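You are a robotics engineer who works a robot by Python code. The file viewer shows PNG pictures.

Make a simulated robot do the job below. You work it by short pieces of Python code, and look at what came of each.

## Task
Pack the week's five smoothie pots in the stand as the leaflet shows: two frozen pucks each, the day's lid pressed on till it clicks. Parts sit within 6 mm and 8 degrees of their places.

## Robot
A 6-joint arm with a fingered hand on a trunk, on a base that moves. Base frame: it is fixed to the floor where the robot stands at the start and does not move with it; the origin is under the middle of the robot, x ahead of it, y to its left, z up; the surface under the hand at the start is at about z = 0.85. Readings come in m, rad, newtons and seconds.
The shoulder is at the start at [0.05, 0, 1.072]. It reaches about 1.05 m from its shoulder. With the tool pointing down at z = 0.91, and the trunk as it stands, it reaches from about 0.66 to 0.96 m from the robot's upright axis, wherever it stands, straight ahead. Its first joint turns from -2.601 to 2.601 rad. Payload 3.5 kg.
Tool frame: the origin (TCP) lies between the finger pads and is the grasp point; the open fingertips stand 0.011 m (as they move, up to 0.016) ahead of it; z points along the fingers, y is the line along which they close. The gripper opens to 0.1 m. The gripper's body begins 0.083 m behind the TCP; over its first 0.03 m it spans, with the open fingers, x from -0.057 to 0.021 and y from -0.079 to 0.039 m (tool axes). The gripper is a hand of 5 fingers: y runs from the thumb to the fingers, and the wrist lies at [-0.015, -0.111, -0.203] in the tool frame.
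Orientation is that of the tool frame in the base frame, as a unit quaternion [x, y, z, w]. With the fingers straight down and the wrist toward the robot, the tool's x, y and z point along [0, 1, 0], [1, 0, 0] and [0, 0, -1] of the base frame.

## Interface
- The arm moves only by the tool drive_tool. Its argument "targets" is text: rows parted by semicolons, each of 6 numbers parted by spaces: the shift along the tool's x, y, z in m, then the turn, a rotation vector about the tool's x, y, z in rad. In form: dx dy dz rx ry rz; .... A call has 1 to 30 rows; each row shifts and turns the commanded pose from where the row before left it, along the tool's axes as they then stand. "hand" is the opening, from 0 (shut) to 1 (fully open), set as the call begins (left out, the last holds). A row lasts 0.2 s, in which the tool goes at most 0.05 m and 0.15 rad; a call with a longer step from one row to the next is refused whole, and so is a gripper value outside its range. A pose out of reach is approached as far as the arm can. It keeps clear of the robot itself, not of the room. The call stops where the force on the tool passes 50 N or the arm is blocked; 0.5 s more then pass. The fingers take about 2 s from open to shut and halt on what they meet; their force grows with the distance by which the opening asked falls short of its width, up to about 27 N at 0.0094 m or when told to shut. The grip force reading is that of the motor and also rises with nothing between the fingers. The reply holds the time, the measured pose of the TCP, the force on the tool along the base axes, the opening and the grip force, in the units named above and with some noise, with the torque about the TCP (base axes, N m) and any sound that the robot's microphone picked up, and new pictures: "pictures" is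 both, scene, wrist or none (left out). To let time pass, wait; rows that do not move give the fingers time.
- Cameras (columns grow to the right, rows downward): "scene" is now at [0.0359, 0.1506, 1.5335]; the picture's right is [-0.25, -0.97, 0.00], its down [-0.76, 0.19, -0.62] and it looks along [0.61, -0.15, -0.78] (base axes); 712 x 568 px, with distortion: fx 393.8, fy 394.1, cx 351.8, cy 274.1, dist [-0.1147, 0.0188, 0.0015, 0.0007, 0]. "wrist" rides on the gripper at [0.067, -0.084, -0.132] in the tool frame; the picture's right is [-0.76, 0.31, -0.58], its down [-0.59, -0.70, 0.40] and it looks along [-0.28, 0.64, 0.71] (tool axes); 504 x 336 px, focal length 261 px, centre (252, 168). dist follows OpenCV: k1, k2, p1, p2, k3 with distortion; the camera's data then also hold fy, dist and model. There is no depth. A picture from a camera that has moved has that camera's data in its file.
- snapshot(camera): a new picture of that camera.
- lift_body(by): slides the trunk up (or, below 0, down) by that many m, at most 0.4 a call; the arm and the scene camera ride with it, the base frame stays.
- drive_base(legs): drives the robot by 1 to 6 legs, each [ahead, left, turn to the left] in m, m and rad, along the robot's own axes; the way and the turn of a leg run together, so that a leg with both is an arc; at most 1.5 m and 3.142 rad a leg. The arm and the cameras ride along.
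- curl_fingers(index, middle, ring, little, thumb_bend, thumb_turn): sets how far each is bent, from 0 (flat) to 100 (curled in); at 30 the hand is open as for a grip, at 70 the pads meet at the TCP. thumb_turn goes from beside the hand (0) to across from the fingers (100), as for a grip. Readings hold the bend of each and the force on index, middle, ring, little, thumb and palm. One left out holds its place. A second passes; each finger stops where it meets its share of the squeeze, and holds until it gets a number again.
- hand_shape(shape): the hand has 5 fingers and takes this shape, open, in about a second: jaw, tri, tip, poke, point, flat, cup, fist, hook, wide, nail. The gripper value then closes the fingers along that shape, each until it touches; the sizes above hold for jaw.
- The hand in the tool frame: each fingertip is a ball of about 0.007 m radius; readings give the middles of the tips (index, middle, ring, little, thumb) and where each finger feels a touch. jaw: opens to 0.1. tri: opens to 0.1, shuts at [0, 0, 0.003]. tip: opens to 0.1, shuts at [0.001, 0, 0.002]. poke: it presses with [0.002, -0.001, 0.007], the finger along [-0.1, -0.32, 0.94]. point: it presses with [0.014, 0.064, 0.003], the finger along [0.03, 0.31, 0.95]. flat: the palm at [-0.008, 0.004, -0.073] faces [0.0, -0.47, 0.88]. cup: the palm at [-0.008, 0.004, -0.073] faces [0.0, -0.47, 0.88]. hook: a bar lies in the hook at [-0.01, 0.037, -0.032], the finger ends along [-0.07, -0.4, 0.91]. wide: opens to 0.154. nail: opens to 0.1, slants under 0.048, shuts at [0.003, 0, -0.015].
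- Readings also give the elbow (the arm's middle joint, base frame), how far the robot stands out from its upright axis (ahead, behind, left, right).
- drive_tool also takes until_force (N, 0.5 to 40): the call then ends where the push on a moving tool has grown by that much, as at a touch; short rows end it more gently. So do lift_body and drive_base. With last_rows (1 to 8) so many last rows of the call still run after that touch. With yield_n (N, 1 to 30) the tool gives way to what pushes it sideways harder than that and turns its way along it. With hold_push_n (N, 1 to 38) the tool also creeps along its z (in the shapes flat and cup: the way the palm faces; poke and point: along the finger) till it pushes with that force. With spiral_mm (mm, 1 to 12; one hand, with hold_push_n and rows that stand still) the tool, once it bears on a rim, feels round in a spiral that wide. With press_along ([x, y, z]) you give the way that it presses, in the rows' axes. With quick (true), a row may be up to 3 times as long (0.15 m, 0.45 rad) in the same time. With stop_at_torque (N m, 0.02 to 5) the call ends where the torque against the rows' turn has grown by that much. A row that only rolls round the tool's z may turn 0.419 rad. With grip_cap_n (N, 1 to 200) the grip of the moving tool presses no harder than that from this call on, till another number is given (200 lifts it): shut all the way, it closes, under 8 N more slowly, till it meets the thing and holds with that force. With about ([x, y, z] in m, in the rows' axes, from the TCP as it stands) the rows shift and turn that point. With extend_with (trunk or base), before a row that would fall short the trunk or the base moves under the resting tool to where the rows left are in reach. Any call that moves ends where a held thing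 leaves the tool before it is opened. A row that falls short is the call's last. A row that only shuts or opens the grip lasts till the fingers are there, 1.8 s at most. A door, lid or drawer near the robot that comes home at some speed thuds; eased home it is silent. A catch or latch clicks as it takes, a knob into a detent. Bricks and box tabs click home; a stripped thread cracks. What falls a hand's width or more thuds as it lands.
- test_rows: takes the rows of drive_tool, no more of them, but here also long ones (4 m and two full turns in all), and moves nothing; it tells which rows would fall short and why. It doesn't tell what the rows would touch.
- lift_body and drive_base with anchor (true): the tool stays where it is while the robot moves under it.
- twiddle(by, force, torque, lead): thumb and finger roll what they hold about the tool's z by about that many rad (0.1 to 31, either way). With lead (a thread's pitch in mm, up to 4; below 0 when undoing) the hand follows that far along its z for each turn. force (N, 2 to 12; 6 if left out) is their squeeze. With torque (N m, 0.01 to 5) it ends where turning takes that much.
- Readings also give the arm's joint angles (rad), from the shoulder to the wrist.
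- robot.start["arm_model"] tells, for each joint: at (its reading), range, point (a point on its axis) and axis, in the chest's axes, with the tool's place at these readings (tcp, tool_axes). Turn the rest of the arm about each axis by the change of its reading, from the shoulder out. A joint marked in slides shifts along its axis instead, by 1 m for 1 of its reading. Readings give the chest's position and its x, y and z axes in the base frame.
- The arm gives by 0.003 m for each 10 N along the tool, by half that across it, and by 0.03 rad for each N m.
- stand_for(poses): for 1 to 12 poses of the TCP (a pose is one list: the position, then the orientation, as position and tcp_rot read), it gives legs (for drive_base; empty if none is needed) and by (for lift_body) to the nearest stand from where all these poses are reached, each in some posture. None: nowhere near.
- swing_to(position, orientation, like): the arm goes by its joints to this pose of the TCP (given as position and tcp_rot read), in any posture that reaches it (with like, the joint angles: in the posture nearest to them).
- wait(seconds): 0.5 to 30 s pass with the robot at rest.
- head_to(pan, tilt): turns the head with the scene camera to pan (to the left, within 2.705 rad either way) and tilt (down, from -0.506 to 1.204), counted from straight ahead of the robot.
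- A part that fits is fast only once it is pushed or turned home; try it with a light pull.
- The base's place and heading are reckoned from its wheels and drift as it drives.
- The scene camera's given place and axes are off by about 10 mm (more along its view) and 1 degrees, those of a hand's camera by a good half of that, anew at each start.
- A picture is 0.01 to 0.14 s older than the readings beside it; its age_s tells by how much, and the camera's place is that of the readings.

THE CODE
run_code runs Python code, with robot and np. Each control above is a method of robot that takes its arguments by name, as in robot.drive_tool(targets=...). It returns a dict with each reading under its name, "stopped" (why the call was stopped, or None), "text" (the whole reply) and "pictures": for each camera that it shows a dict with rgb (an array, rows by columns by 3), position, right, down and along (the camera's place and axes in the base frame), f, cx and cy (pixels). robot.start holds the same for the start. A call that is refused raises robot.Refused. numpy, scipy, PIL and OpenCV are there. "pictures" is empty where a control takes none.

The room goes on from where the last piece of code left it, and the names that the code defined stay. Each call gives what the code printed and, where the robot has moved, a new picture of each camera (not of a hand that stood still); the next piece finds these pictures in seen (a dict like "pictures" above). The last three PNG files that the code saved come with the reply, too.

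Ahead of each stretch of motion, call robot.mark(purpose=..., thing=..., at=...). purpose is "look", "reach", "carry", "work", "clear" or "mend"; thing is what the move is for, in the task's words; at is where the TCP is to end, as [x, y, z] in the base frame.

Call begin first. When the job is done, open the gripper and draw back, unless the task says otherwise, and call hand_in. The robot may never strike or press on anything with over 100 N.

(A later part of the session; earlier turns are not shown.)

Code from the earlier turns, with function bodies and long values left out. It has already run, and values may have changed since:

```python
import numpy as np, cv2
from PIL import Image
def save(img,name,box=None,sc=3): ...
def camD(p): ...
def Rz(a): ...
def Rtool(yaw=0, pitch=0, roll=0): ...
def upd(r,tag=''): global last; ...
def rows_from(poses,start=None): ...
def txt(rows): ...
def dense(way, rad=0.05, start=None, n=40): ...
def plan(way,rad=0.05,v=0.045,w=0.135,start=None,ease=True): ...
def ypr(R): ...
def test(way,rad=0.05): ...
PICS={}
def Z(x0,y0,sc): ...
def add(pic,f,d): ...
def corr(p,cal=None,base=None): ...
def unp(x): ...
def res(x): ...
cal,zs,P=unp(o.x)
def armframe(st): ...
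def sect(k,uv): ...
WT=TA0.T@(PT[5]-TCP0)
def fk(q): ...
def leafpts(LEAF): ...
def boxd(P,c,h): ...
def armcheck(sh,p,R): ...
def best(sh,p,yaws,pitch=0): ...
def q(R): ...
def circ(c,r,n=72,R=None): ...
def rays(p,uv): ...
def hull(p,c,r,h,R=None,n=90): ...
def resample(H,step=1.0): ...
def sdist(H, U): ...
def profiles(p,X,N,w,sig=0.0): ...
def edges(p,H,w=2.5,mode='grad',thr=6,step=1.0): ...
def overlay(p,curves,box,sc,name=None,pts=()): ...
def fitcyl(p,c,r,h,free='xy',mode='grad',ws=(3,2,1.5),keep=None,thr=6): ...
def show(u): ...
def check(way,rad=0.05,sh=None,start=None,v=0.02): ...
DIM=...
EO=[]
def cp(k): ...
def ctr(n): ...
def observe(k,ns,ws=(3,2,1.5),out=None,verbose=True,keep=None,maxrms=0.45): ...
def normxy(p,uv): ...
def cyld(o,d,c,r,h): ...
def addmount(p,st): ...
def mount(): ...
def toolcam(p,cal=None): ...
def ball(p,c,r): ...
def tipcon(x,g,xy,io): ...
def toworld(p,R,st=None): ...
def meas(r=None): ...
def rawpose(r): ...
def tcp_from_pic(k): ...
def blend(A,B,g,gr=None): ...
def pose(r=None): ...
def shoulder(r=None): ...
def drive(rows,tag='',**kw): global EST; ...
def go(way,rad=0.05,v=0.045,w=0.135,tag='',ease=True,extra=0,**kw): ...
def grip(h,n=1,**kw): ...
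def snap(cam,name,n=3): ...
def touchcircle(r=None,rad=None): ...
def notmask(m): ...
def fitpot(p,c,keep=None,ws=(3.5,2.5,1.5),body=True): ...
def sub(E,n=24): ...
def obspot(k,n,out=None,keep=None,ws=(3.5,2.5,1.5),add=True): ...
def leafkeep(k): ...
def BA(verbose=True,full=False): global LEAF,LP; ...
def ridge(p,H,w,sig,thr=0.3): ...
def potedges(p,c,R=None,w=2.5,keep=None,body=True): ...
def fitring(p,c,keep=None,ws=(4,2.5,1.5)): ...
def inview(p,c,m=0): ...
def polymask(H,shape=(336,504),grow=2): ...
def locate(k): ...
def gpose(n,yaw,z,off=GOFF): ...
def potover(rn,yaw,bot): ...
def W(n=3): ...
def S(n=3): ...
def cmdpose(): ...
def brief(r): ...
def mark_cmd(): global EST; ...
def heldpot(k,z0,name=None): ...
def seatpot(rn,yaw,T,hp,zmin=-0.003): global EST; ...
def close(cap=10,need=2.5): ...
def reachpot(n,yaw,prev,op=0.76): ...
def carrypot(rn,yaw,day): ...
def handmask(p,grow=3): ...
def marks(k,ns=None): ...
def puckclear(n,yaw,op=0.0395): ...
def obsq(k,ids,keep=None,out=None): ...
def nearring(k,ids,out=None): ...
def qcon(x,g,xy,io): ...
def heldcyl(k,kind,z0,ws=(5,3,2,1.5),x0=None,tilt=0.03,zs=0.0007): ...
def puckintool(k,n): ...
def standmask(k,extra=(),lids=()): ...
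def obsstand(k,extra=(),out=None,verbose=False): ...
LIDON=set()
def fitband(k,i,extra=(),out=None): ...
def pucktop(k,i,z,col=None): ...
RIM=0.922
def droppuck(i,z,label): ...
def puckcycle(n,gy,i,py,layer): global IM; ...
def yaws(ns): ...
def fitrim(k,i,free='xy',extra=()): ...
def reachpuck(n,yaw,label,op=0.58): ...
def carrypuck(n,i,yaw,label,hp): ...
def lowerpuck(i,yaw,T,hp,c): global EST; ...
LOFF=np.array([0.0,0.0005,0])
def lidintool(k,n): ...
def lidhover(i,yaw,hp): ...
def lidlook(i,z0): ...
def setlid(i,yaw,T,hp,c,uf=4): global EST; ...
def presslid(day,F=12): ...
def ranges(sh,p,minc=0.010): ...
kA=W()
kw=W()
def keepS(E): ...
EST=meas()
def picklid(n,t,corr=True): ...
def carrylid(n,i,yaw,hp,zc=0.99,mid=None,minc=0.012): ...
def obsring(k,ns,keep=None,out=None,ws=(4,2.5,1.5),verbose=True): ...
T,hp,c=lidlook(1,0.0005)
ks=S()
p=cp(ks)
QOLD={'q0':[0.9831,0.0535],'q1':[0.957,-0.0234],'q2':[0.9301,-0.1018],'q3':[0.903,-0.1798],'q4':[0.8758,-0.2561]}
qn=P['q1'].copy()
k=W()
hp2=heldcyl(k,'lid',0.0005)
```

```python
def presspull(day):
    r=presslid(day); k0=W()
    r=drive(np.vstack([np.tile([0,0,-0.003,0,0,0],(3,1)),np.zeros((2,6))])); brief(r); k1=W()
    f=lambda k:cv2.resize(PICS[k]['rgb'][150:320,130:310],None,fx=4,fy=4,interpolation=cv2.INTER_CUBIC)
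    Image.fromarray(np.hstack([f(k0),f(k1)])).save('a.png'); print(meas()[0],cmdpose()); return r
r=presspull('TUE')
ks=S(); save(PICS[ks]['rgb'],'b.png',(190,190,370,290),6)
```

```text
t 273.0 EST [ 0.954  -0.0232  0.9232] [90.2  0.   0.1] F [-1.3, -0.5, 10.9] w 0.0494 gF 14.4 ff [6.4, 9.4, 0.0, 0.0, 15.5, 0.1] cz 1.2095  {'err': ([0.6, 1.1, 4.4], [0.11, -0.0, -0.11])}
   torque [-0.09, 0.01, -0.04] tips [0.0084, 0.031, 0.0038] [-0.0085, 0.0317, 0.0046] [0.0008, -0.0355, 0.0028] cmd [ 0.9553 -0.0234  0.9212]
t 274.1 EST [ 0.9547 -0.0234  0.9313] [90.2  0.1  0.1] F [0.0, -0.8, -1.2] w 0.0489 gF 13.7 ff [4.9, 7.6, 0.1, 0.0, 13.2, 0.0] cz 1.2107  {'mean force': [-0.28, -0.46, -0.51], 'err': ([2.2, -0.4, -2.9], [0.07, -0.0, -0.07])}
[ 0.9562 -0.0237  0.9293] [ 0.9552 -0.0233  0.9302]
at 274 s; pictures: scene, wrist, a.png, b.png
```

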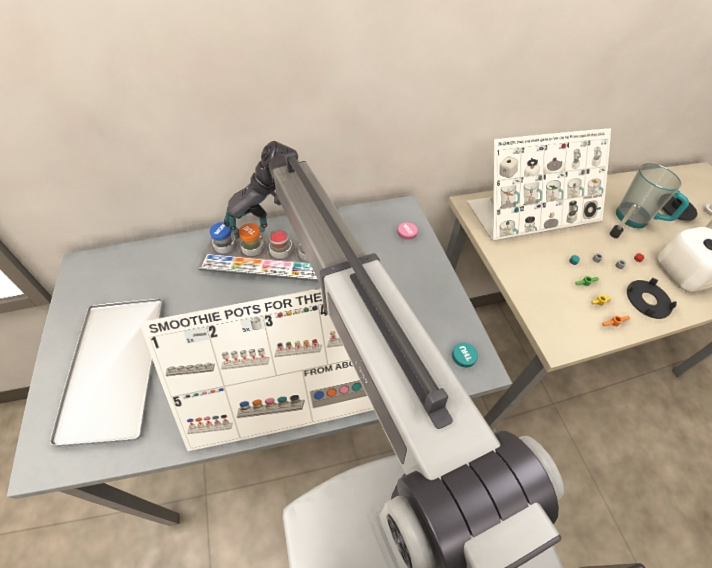

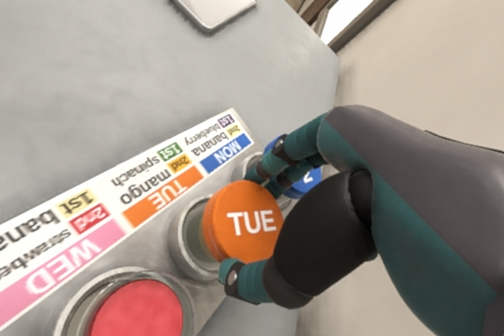

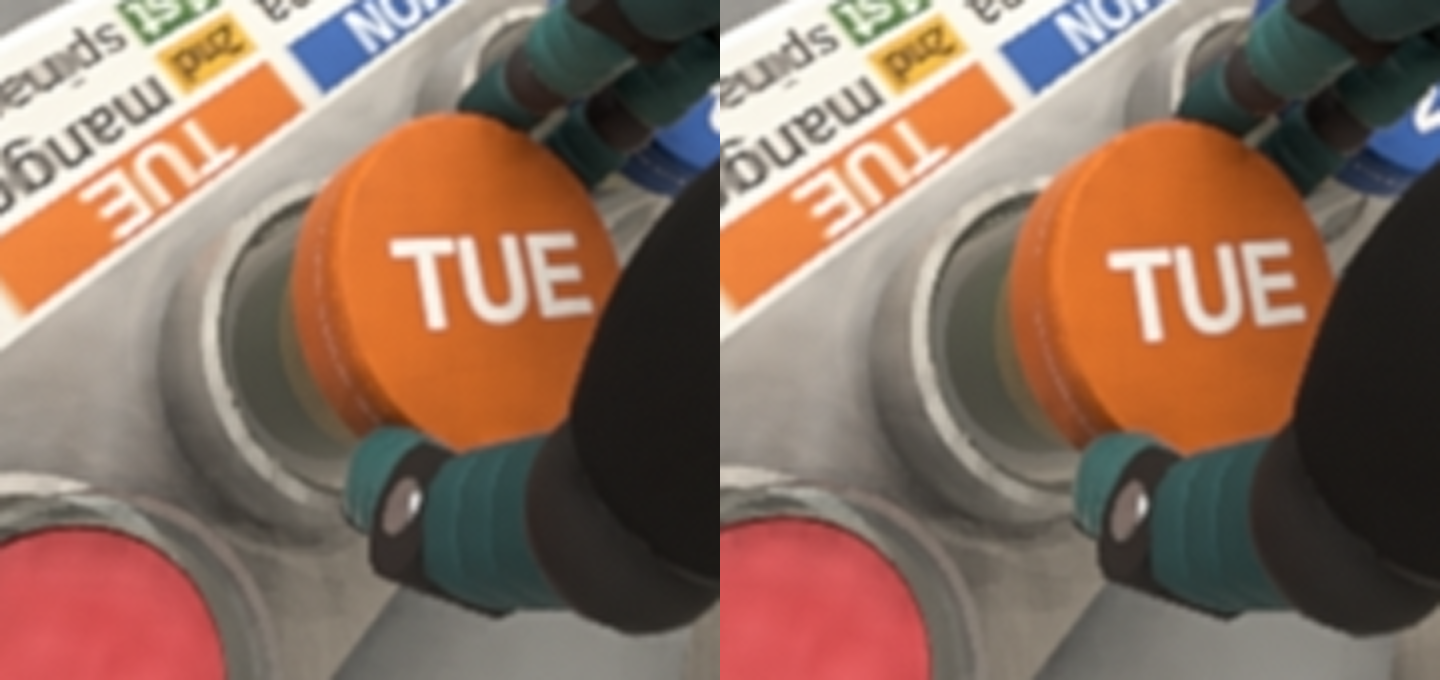

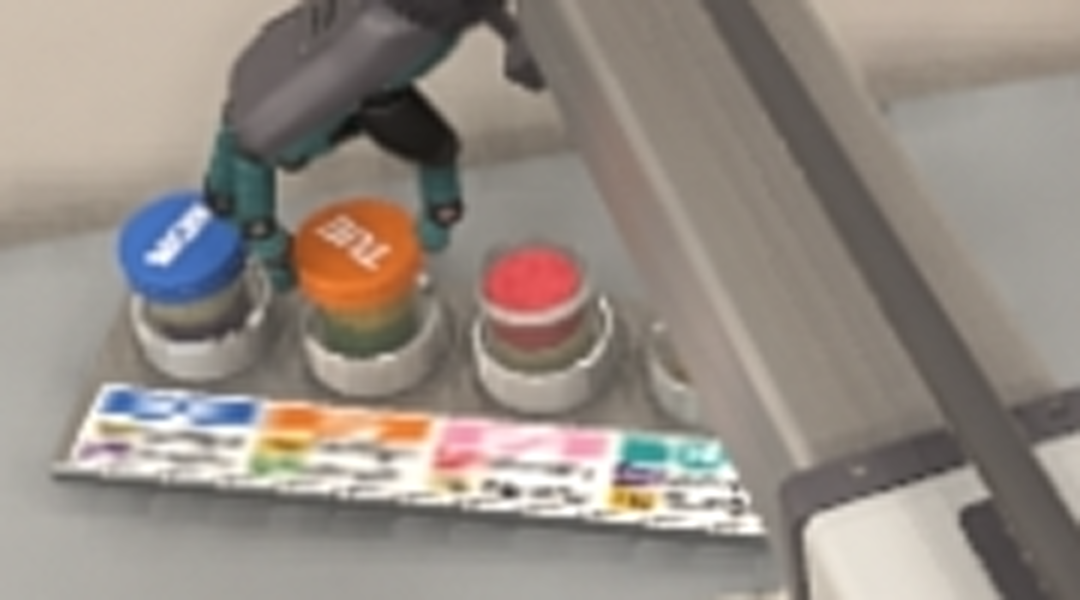

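```python
k0=W()
r=drive(np.vstack([np.tile([0,0,-0.002,0,0,0],(2,1)),np.zeros((2,6))])); brief(r); k1=W()
f=lambda k:cv2.resize(PICS[k]['rgb'][150:320,130:310],None,fx=4,fy=4,interpolation=cv2.INTER_CUBIC)
Image.fromarray(np.hstack([f(k0),f(k1)])).save('a.png'); print(meas()[0],cmdpose())
```

```text
t 275.0 EST [ 0.9548 -0.0237  0.9346] [90.2  0.1  0.1] F [-1.3, -1.2, -0.9] w 0.0486 gF 13.7 ff [5.5, 7.9, 0.0, 0.0, 14.4, 0.0] cz 1.2108  {'mean force': [0.15, -0.46, -1.0], 'err': ([0.4, -1.0, -2.4], [0.04, -0.0, -0.04])}
[ 0.9551 -0.0244  0.9329] [ 0.9552 -0.0233  0.9342]
at 275 s; pictures: scene, wrist, a.png
```

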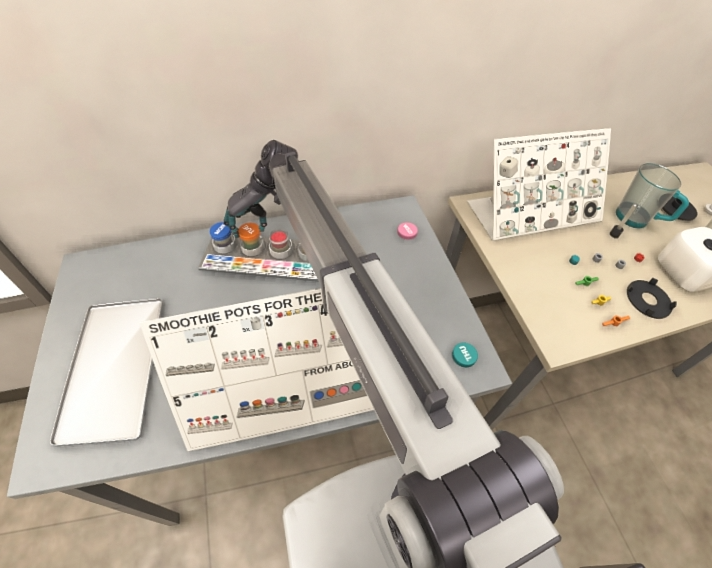

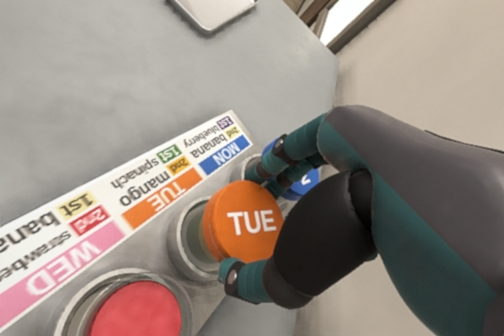

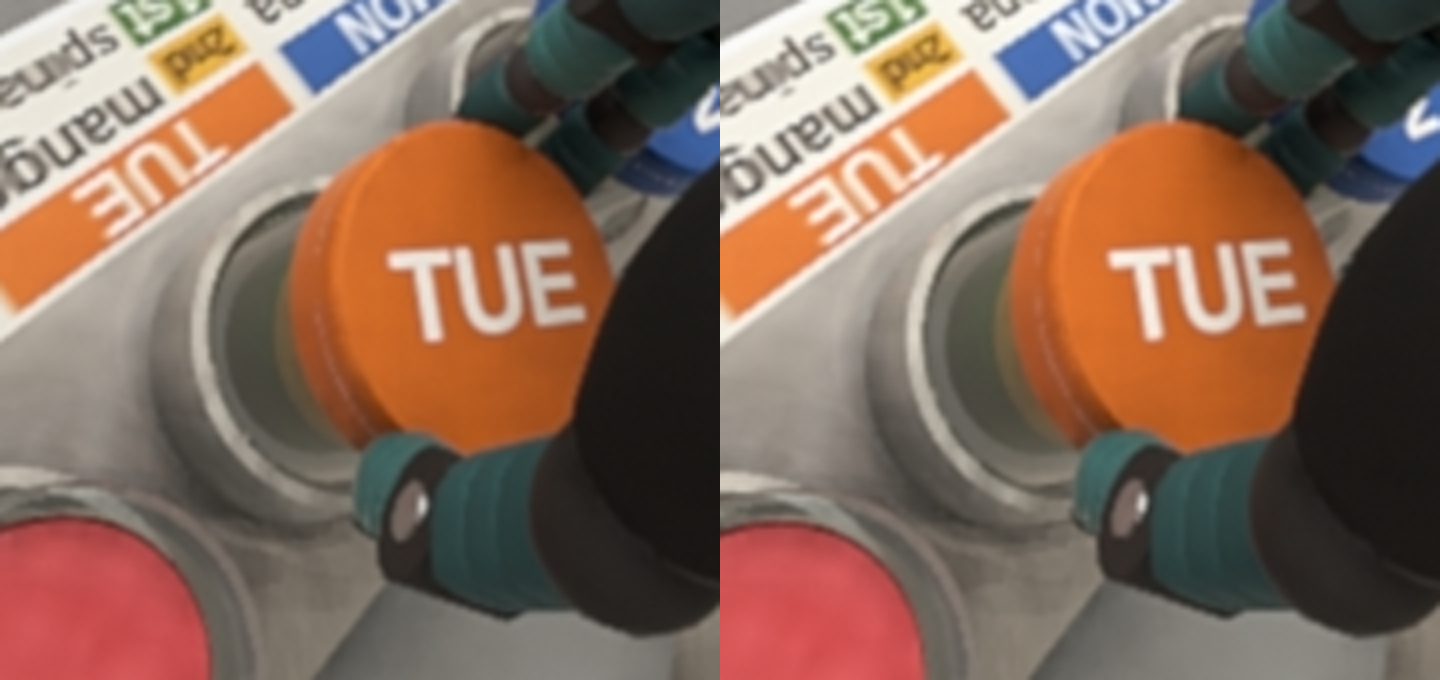

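```python
def seatrelease(day,i,h=0.68):
    robot.mark(purpose='work',thing='the %s pot: seat it again after the check'%day,at=[EST[0][0],EST[0][1],0.928])
    r=drive(np.tile([0,0,0.002,0,0,0],(5,1)),until_force=4); brief(r); print(cmdpose())
    robot.mark(purpose='clear',thing='the %s lid'%day,at=[EST[0][0],EST[0][1],0.985])
    r=grip(h,3); LIDON.add(i); return r
r=seatrelease('TUE',1)
p=cp(ks)
for u in [(492,239),(603,222),(466,204)]:
    d=rays(p,np.array([u],float))[0]; print(u,p['position']+d*(0.8065-p['position'][2])/d[2])
mark_cmd(); p0,R0_=EST
g,R=gpose('WED',62,0.871,LOFF)
way=[(np.r_[p0[:2],0.99],R0_),(np.r_[g[:2],0.975],R),(g,R)]
o=check(way,[0.025,0.06]); print(g+R@WT)
```

```text
t 276.6 EST [ 0.9549 -0.0231  0.928 ] [90.3  0.   0.1] F [-0.6, -2.3, 1.9] w 0.0487 gF 13.9 ff [5.7, 7.4, 0.1, 0.0, 16.3, 0.0] cz 1.2108 STOP stopped in row 5: the force on the tool changed by as much as was aske {'err': ([0.1, 0.6, 3.4], [-0.09, 0.0, 0.09])}
[ 0.9552 -0.0235  0.9292]
t 278.3 EST [ 0.9552 -0.0227  0.9283] [90.2  0.   0.1] F [-0.8, -0.1, -0.1] w 0.0697 gF 0.0 ff [0.0, 0.1, 0.0, 0.0, 0.0, 0.0] cz 1.2108  {'mean force': [-0.42, -0.75, 0.46], 'err': ([0.9, 1.2, 0.9], [0.11, -0.0, -0.11])}
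   tips [0.0077, 0.0415, 0.0032] [-0.0089, 0.0407, 0.0047] [0.0002, -0.0426, 0.0034]
(492, 239) [ 0.8831 -0.7486  0.8065]
(603, 222) [ 0.877  -1.177   0.8065]
(466, 204) [ 1.0538 -0.7352  0.8065]
clear arm 30 (end 109) hand 254 mm; ext 0.265..0.312; q6 max 1.49; el -0.18..-0.02
[ 0.8923 -0.5815  1.0739]
at 278 s; pictures: scene, wrist
```

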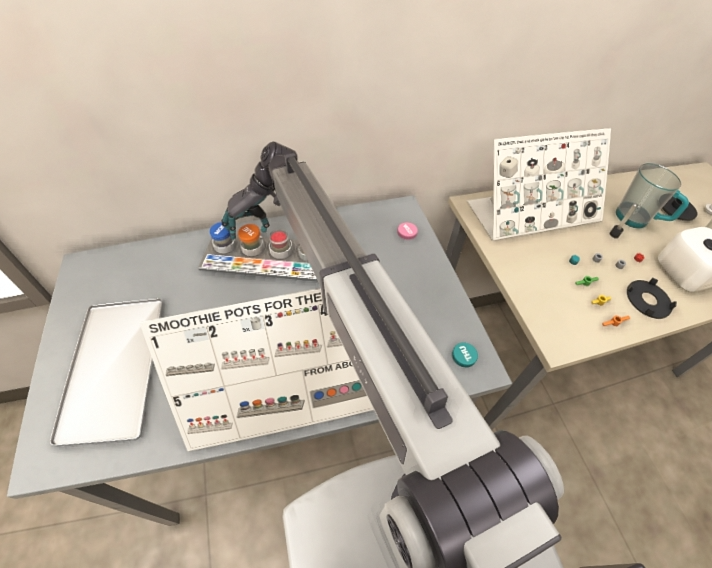

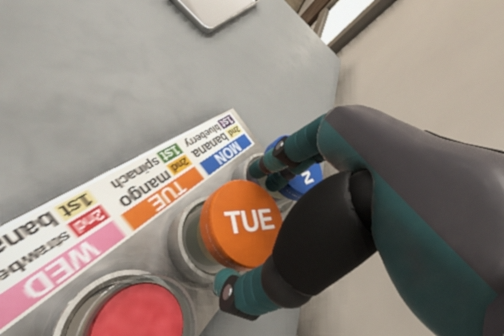

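```python
def reachlid(n,yaw,zc=0.99,z2=0.975,mid=None,minc=0.015,z=0.872):
    mark_cmd(); p0,R0_=EST; g,R=gpose(n,yaw,z,LOFF)
    way=[(np.r_[p0[:2],zc],R0_)]+(mid or [])+[(np.r_[g[:2],z2],R),(g,R)]; rad=[0.025]+[0.08]*len(mid or [])+[0.06]
    o=check(way,rad)
    if o[:,:2].min()<minc or o[:,2].max()>0.329 or o[:,2].min()<0.003 or o[:,3].max()>1.99: print('NOT MOVING'); return None
    robot.mark(purpose='reach',thing='the %s lid'%n,at=[g[0],g[1],0.862])
    r=go(way,rad,v=0.035)
    k=W(); t,u=lidintool(k,n); print(cmdpose(),g)
    overlay(cp(k),[u['H']],(140,120,340,320),5,'a.png',[u['E']]); return t
t=reachlid('WED',62)
```

```text
clear arm 30 (end 109) hand 254 mm; ext 0.265..0.312; q6 max 1.49; el -0.18..-0.02
t 283.0 EST [ 0.9307 -0.4755  0.8721] [61.8  0.1 -0.1] F [0.8, -0.5, 0.2] w 0.0698 gF 0.0 ff [0.0, 0.0, 0.0, 0.0, 0.1, 0.1] cz 1.2097  {'err': ([-1.8, 2.6, 0.3], [0.14, -0.39, -0.43])}
WED in tool [-0.1 -1.4 11.4] rms 0.38
[ 0.9299 -0.4757  0.8721] [ 0.9312 -0.4763  0.872 ]
at 283 s; pictures: scene, wrist, a.png
```

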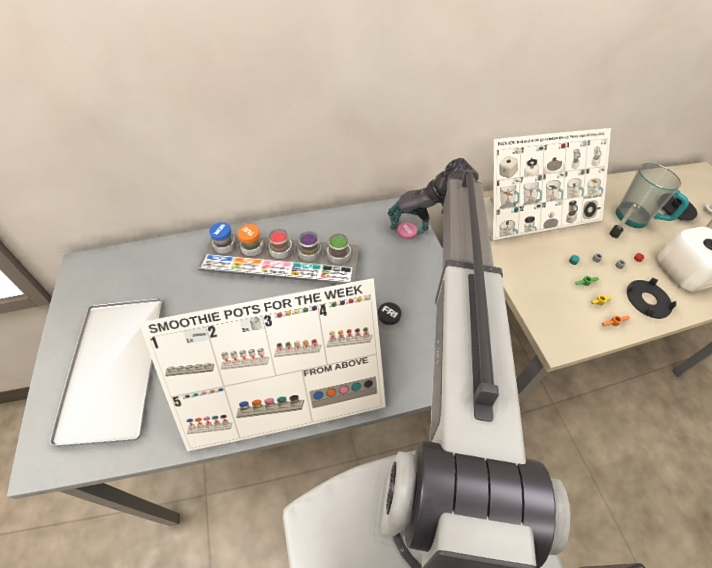

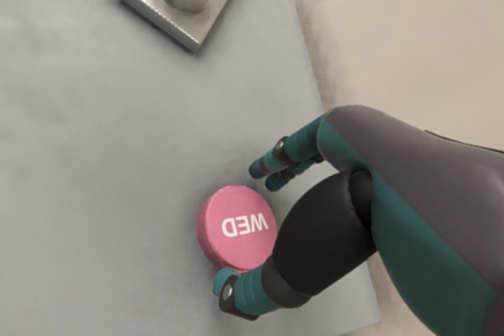

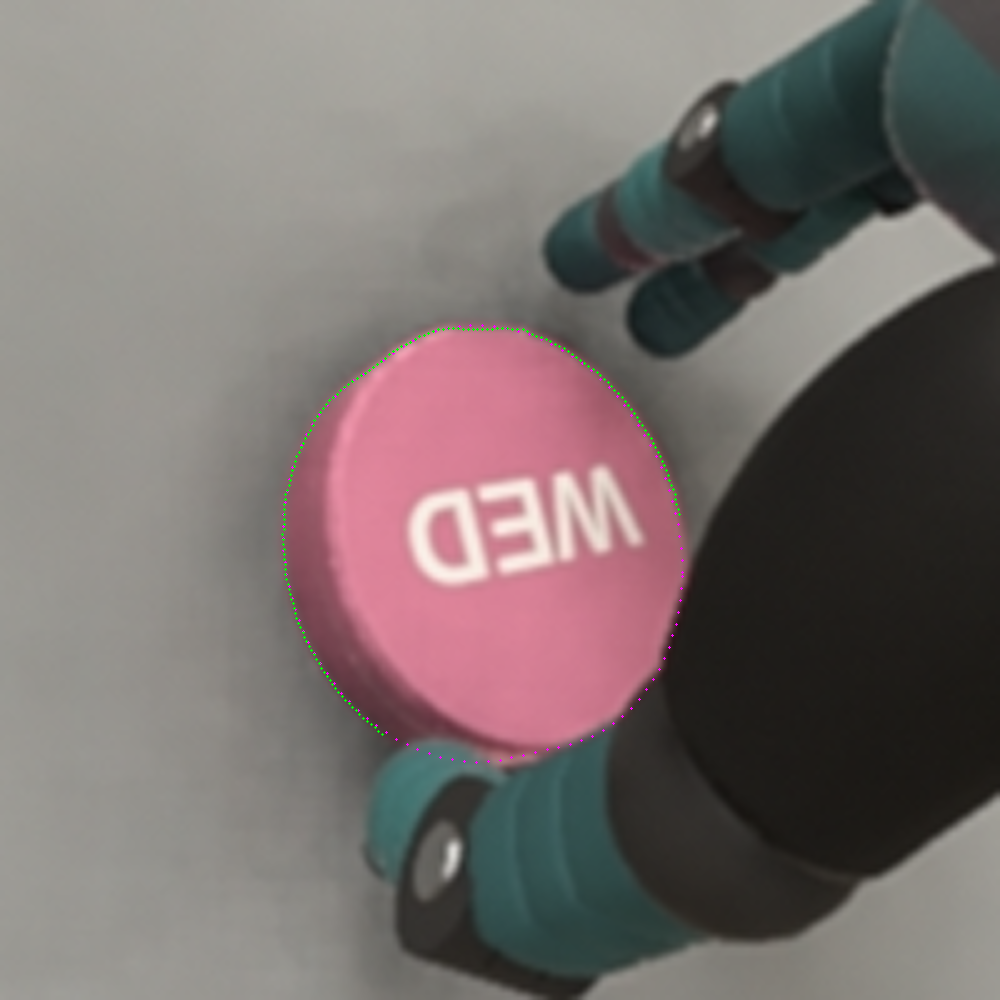

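```python
hp=picklid('WED',t,corr=False)
sh=shoulder()
for y in (80,90,95,100,105,110): print(y,np.round(armcheck(sh,np.r_[P['q2'][:2],0.922],Rtool(y)),3))
```

```text
t 284.7 EST [ 0.9306 -0.4752  0.8626] [61.6  0.2 -0.3] F [0.3, 0.6, 0.1] w 0.0692 gF 0.1 ff [0.0, 0.0, 0.0, 0.0, 0.2, 0.0] cz 1.2097 STOP stopped in row 6: the force on the tool changed by as much as was aske {'err': ([-0.1, 0.2, 5.5], [-0.03, -0.21, -0.26])}
  cmd [ 0.9298 -0.4757  0.8615] 
t 287.1 EST [ 0.9301 -0.4748  0.8625] [61.6  0.2 -0.3] F [-0.3, -1.6, 2.3] w 0.0503 gF 14.3 ff [6.8, 8.1, 0.1, 0.1, 16.0, 0.1] cz 1.2097  {'mean force': [-0.06, -0.2, 0.97], 'err': ([-1.5, 1.5, -0.5], [0.0, 0.0, 0.0])}
   tips [0.0091, 0.0315, 0.0044] [-0.0089, 0.033, 0.0039] [0.0004, -0.0351, 0.0026]
held lid top [ 1.8 -1.4  0.4] bottom [ 1.7 -1.3 13.1] tilt [-0.4 -0.4] tips [ 0.5 -0.6] n 153 156 rms 0.22
80 [ 0.013  0.24   0.258  1.333 -0.116]
90 [ 0.014  0.257  0.277  1.441 -0.113]
95 [ 0.015  0.263  0.287  1.493 -0.111]
100 [ 0.015  0.269  0.297  1.545 -0.11 ]
105 [ 0.016  0.276  0.306  1.596 -0.109]
110 [ 0.016  0.283  0.315  1.645 -0.107]
at 287 s; pictures: scene, wrist, a.png
```

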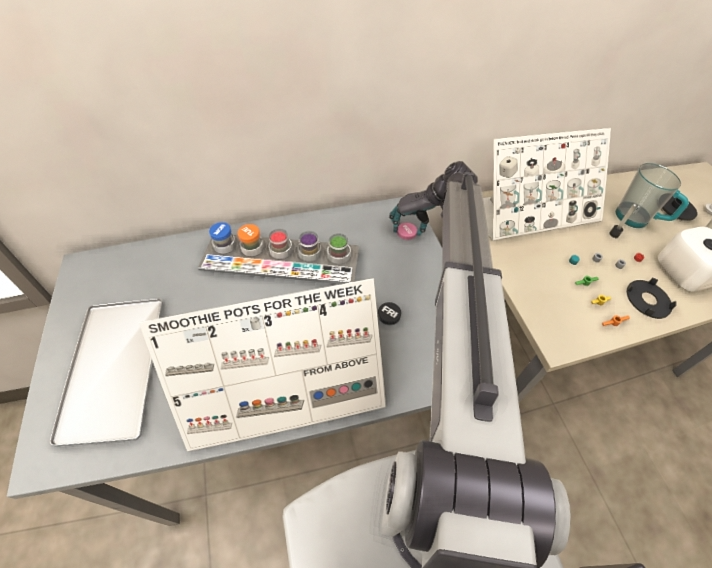

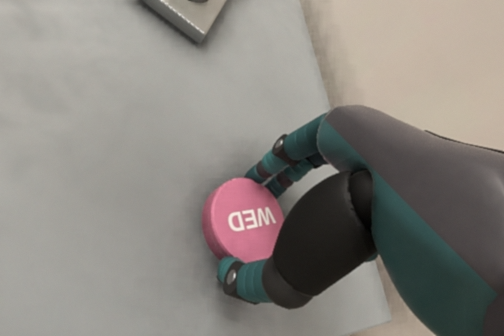

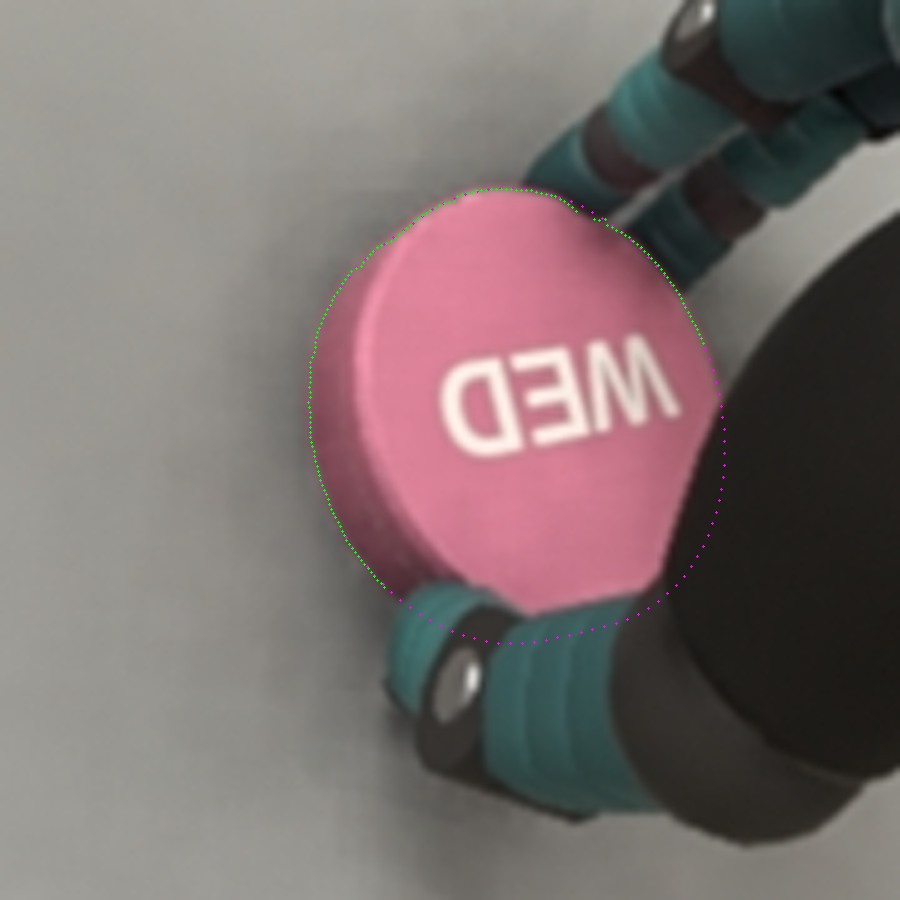

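```python
r=carrylid('WED',2,100,hp)
if r is not None: T,hp,c=lidlook(2,0.0005)
```

```text
clear arm 30 (end 30) hand 253 mm; ext 0.267..0.295; q6 max 1.62; el -0.16..-0.02
t 291.4 EST [ 0.9286 -0.1018  0.951 ] [100.1   0.   -0. ] F [-0.1, -0.5, -0.5] w 0.0503 gF 14.1 ff [7.3, 7.7, 0.0, 0.0, 15.0, 0.0] cz 1.2099  {'err': ([-2.6, -2.8, -0.5], [0.12, -0.1, 0.14])}
held lid top [ 1.7 -1.2  0.7] bottom [ 1.8 -1.3 13.4] tilt [0.2 0.3] tips [ 0.5 -0.6] n 143 149 rms 0.27
locate W105 [ 0.7 -0.9  1.3 -0.1 -0.3  0.1] n 2
band q2 off ring [ 0.3 -1.2] n 60 rms 0.26
W105 pic [ 0.9291 -0.1044  0.9521] [100.2   0.1  -0.1] cmd [ 0.9289 -0.1015  0.9513] lid-pot [-0.8487 -2.7097 16.6374] q-map [ 0.5 -0.7] lid axis deg [0.2 0.1]
at 291 s; pictures: scene, wrist, a.png
```

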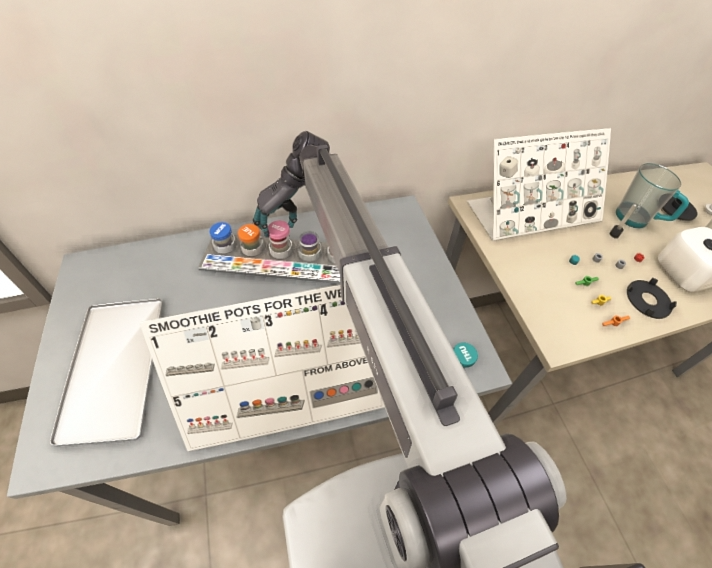

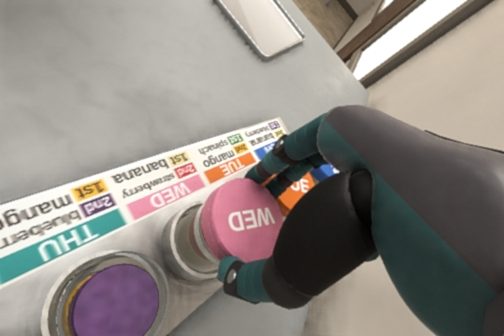

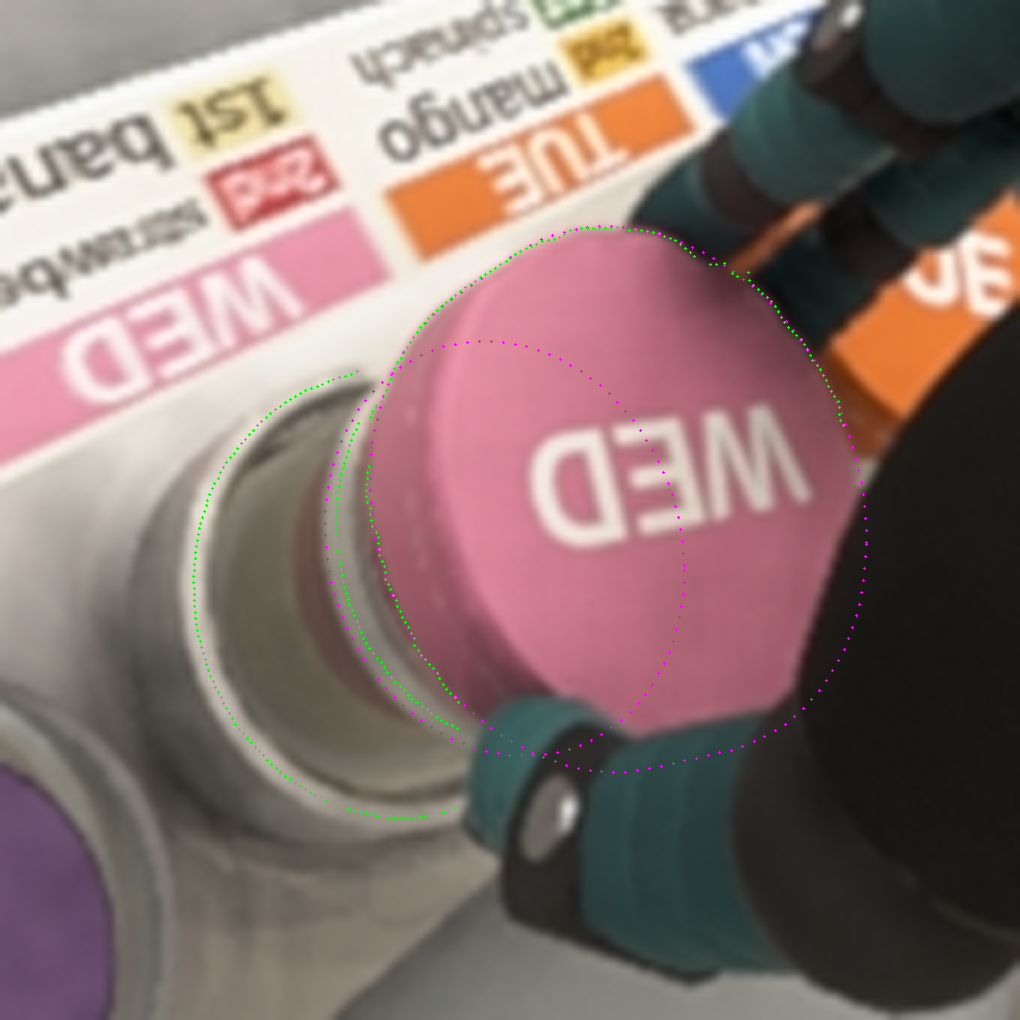

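```python
def setlook(i,yaw,T,hp,c):
    r=setlid(i,yaw,T,hp,c); print(cmdpose(), np.round(armcheck(shoulder(),*EST),3))
    k=W(); hp2=heldcyl(k,'lid',0.0005); print('lid edge - rim',(EST[0]+EST[1]@hp2[2])[2]-RIM)
    overlay(toolcam(PICS[k]),[hp2[3]],(140,140,320,320),5,'a.png',[hp2[4]]); return r
r=setlook(2,100,T,hp,c)
```

```text
target (lid edge at rim) [ 0.9297 -0.1014  0.9354]
t 294.2 EST [ 0.9291 -0.0993  0.9296] [99.9  0.   0.2] F [-0.7, -0.5, 0.5] w 0.0499 gF 14.3 ff [7.4, 7.1, 0.0, 0.1, 15.2, 0.0] cz 1.2098 STOP stopped in row 12: the force on the tool changed by as much as was ask {'heard': 'snap', 'err': ([-0.6, 2.0, 7.2], [-0.02, 0.23, -0.09])}
   torque [-0.04, -0.01, -0.02] tips [0.0091, 0.0315, 0.0044] [-0.0096, 0.031, 0.004] [0.0015, -0.0352, 0.0024]
[ 0.9292 -0.1002  0.9281] [ 0.019  0.27   0.298  1.554 -0.1  ]
held lid top [ 2.6 -1.7  0.7] bottom [ 2.6 -1.7 13.4] tilt [-0.1 -0.1] tips [ 0.5 -1.2] n 149 156 rms 0.17
lid edge - rim -0.00581015553674924
at 294 s; pictures: scene, wrist, a.png
```

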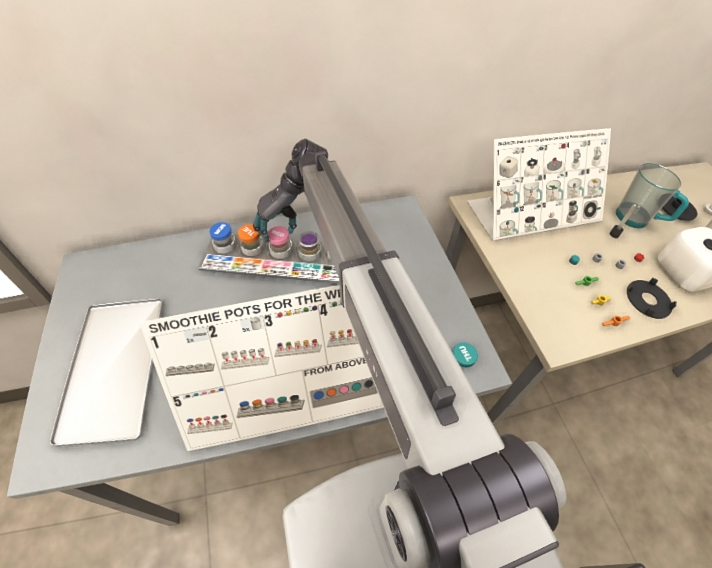

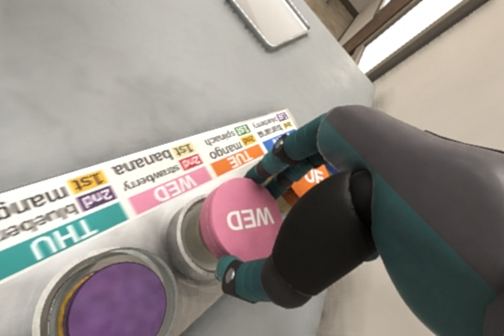

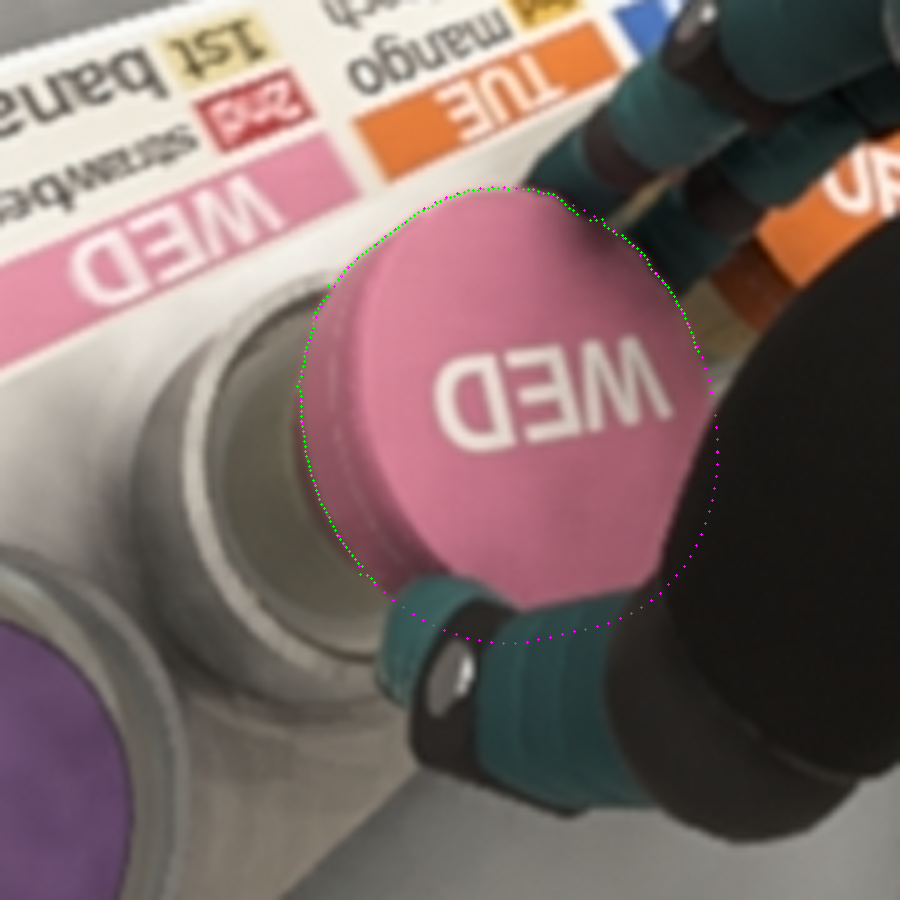

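```python
def presspull(day):
    r=presslid(day); k0=W(); up=0.9337-cmdpose()[2]; up=float(np.clip(up,0.006,0.014))
    r=drive(np.vstack([np.tile([0,0,-up/4,0,0,0],(4,1)),np.zeros((2,6))])); brief(r); k1=W()
    f=lambda k:cv2.resize(PICS[k]['rgb'][150:320,130:310],None,fx=4,fy=4,interpolation=cv2.INTER_CUBIC)
    Image.fromarray(np.hstack([f(k0),f(k1)])).save('a.png'); print(meas()[0],cmdpose()); return r
r=presspull('WED')
```

```text
t 295.7 EST [ 0.928  -0.0993  0.9271] [99.8  0.1  0.1] F [0.1, -0.1, 11.6] w 0.0502 gF 13.5 ff [7.8, 9.3, 0.0, 0.0, 16.5, 0.0] cz 1.2114  {'err': ([-1.1, 0.0, 5.0], [0.12, -0.1, -0.11])}
   torque [0.06, 0.01, -0.04] tips [0.0091, 0.0315, 0.0044] [-0.0096, 0.031, 0.004] [0.0015, -0.0352, 0.0024] cmd [ 0.9292 -0.1002  0.9211]
t 297.0 EST [ 0.9292 -0.1005  0.9339] [99.9  0.1  0.1] F [-0.3, -0.5, -1.9] w 0.0502 gF 13.2 ff [7.1, 8.0, 0.1, 0.0, 15.1, 0.0] cz 1.2109  {'mean force': [0.05, 0.0, -0.89], 'err': ([1.2, -1.2, -5.8], [0.0, -0.0, 0.11])}
[ 0.9292 -0.1005  0.9339] [ 0.9292 -0.1004  0.9332]
at 297 s; pictures: scene, wrist, a.png
```

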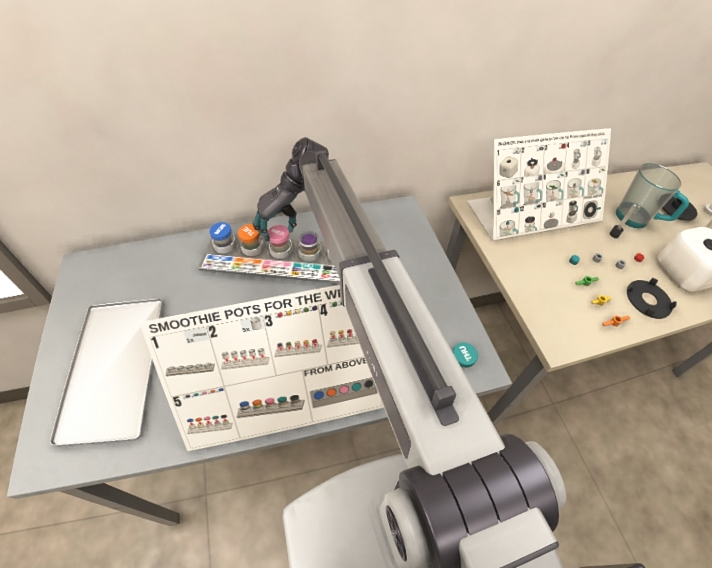

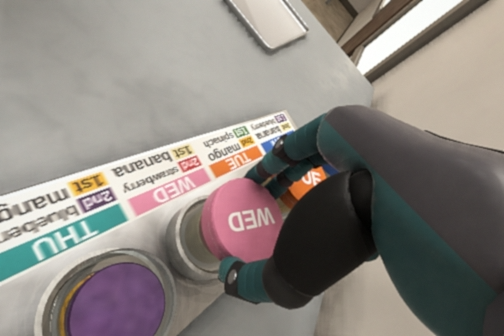

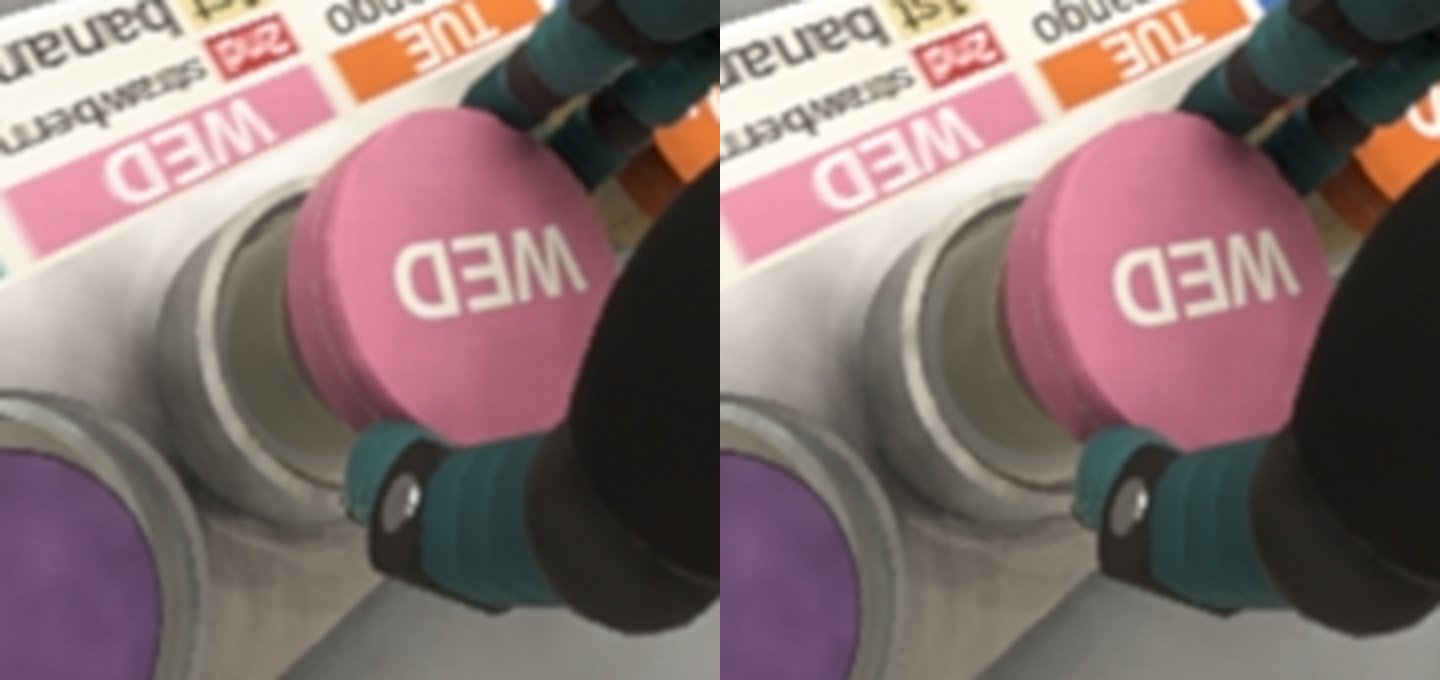

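```python
r=seatrelease('WED',2)
mark_cmd(); p0,R0_=EST
for yw in (100,105,110,120):
    g,R=gpose('THU',yw,0.872,LOFF)
    way=[(np.r_[p0[:2],0.99],R0_),(np.r_[g[:2],0.96],R),(g,R)]
    o=check(way,[0.025,0.06]); print(yw,np.round(armcheck(shoulder(),np.r_[P['q3'][:2],0.921],R),3))
g,R=gpose('THU',110,0.860,LOFF)
way=[(np.r_[p0[:2],0.99],R0_),(np.r_[g[:2],0.96],R),(g,R)]
print(robot.test_rows(targets=txt(rows_from(plan(way,[0.025,0.06],0.035,0.135))))['text'])
```

```text
t 298.5 EST [ 0.9293 -0.1011  0.9277] [99.9  0.1  0.1] F [-1.2, 0.0, 1.2] w 0.0502 gF 14.2 ff [7.3, 8.3, 0.0, 0.0, 14.9, 0.0] cz 1.2109 STOP stopped in row 5: the force on the tool changed by as much as was aske {'err': ([0.1, -0.6, 3.8], [0.0, 0.0, 0.0])}
[ 0.9292 -0.1004  0.9282]
t 300.2 EST [ 0.9294 -0.1012  0.9275] [99.9  0.1  0.1] F [0.1, 0.6, -0.9] w 0.0696 gF 0.1 ff [0.0, 0.0, 0.0, 0.0, 0.0, 0.0] cz 1.2109  {'mean force': [-0.28, 0.31, 0.46], 'err': ([0.3, -0.1, -0.5], [0.0, 0.0, 0.0])}
   tips [0.0086, 0.0403, 0.0039] [-0.0089, 0.0404, 0.0034] [-0.0003, -0.042, 0.0032]
clear arm 29 (end 193) hand 51 mm; ext 0.005..0.295; q6 max 1.95; el -0.28..-0.03
100 [ 0.014  0.242  0.268  1.599 -0.117]
clear arm 29 (end 189) hand 50 mm; ext 0.010..0.295; q6 max 1.98; el -0.27..-0.03
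105 [ 0.014  0.249  0.277  1.648 -0.116]
clear arm 29 (end 184) hand 50 mm; ext 0.014..0.295; q6 max 2.00; el -0.27..-0.03
110 [ 0.015  0.256  0.285  1.696 -0.114]
clear arm 29 (end 174) hand 49 mm; ext 0.020..0.295; q6 max 2.05; el -0.27..-0.03
120 [ 0.016  0.273  0.302  1.785 -0.112]
every row is in reach
fingertips at the last pose, as now bent (base frame): [[0.499, -0.444, 0.857], [0.516, -0.438, 0.857], [0.55, -0.486, 0.902], [0.558, -0.483, 0.91], [0.536, -0.519, 0.859]]
at 300 s; pictures: scene, wrist
```

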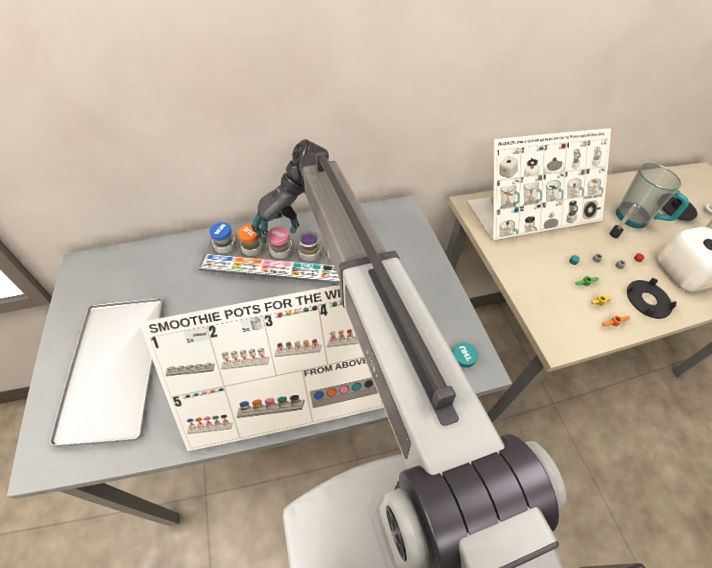

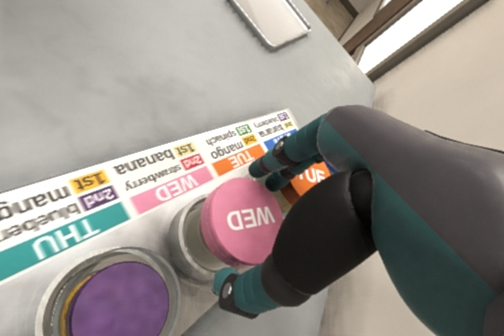

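```python
mid=[(np.array([0.70,-0.39,0.975]),Rtool(100))]
t=reachlid('THU',102,z2=0.94,mid=mid)
```

```text
clear arm 29 (end 191) hand 98 mm; ext 0.012..0.295; q6 max 1.93; el -0.28..-0.03
t 305.4 EST [ 0.5134 -0.4797  0.8725] [102.   -0.1   0. ] F [0.3, 1.3, 0.0] w 0.0695 gF 0.0 ff [0.0, 0.0, 0.0, 0.0, 0.1, 0.0] cz 1.2105  {'err': ([0.6, 2.3, 1.6], [-0.23, -0.02, -0.12])}
THU in tool [ 4.  -1.8 12.5] rms 0.16
[ 0.513  -0.48    0.8739] [ 0.5133 -0.4804  0.872 ]
at 305 s; pictures: scene, wrist, a.png
```

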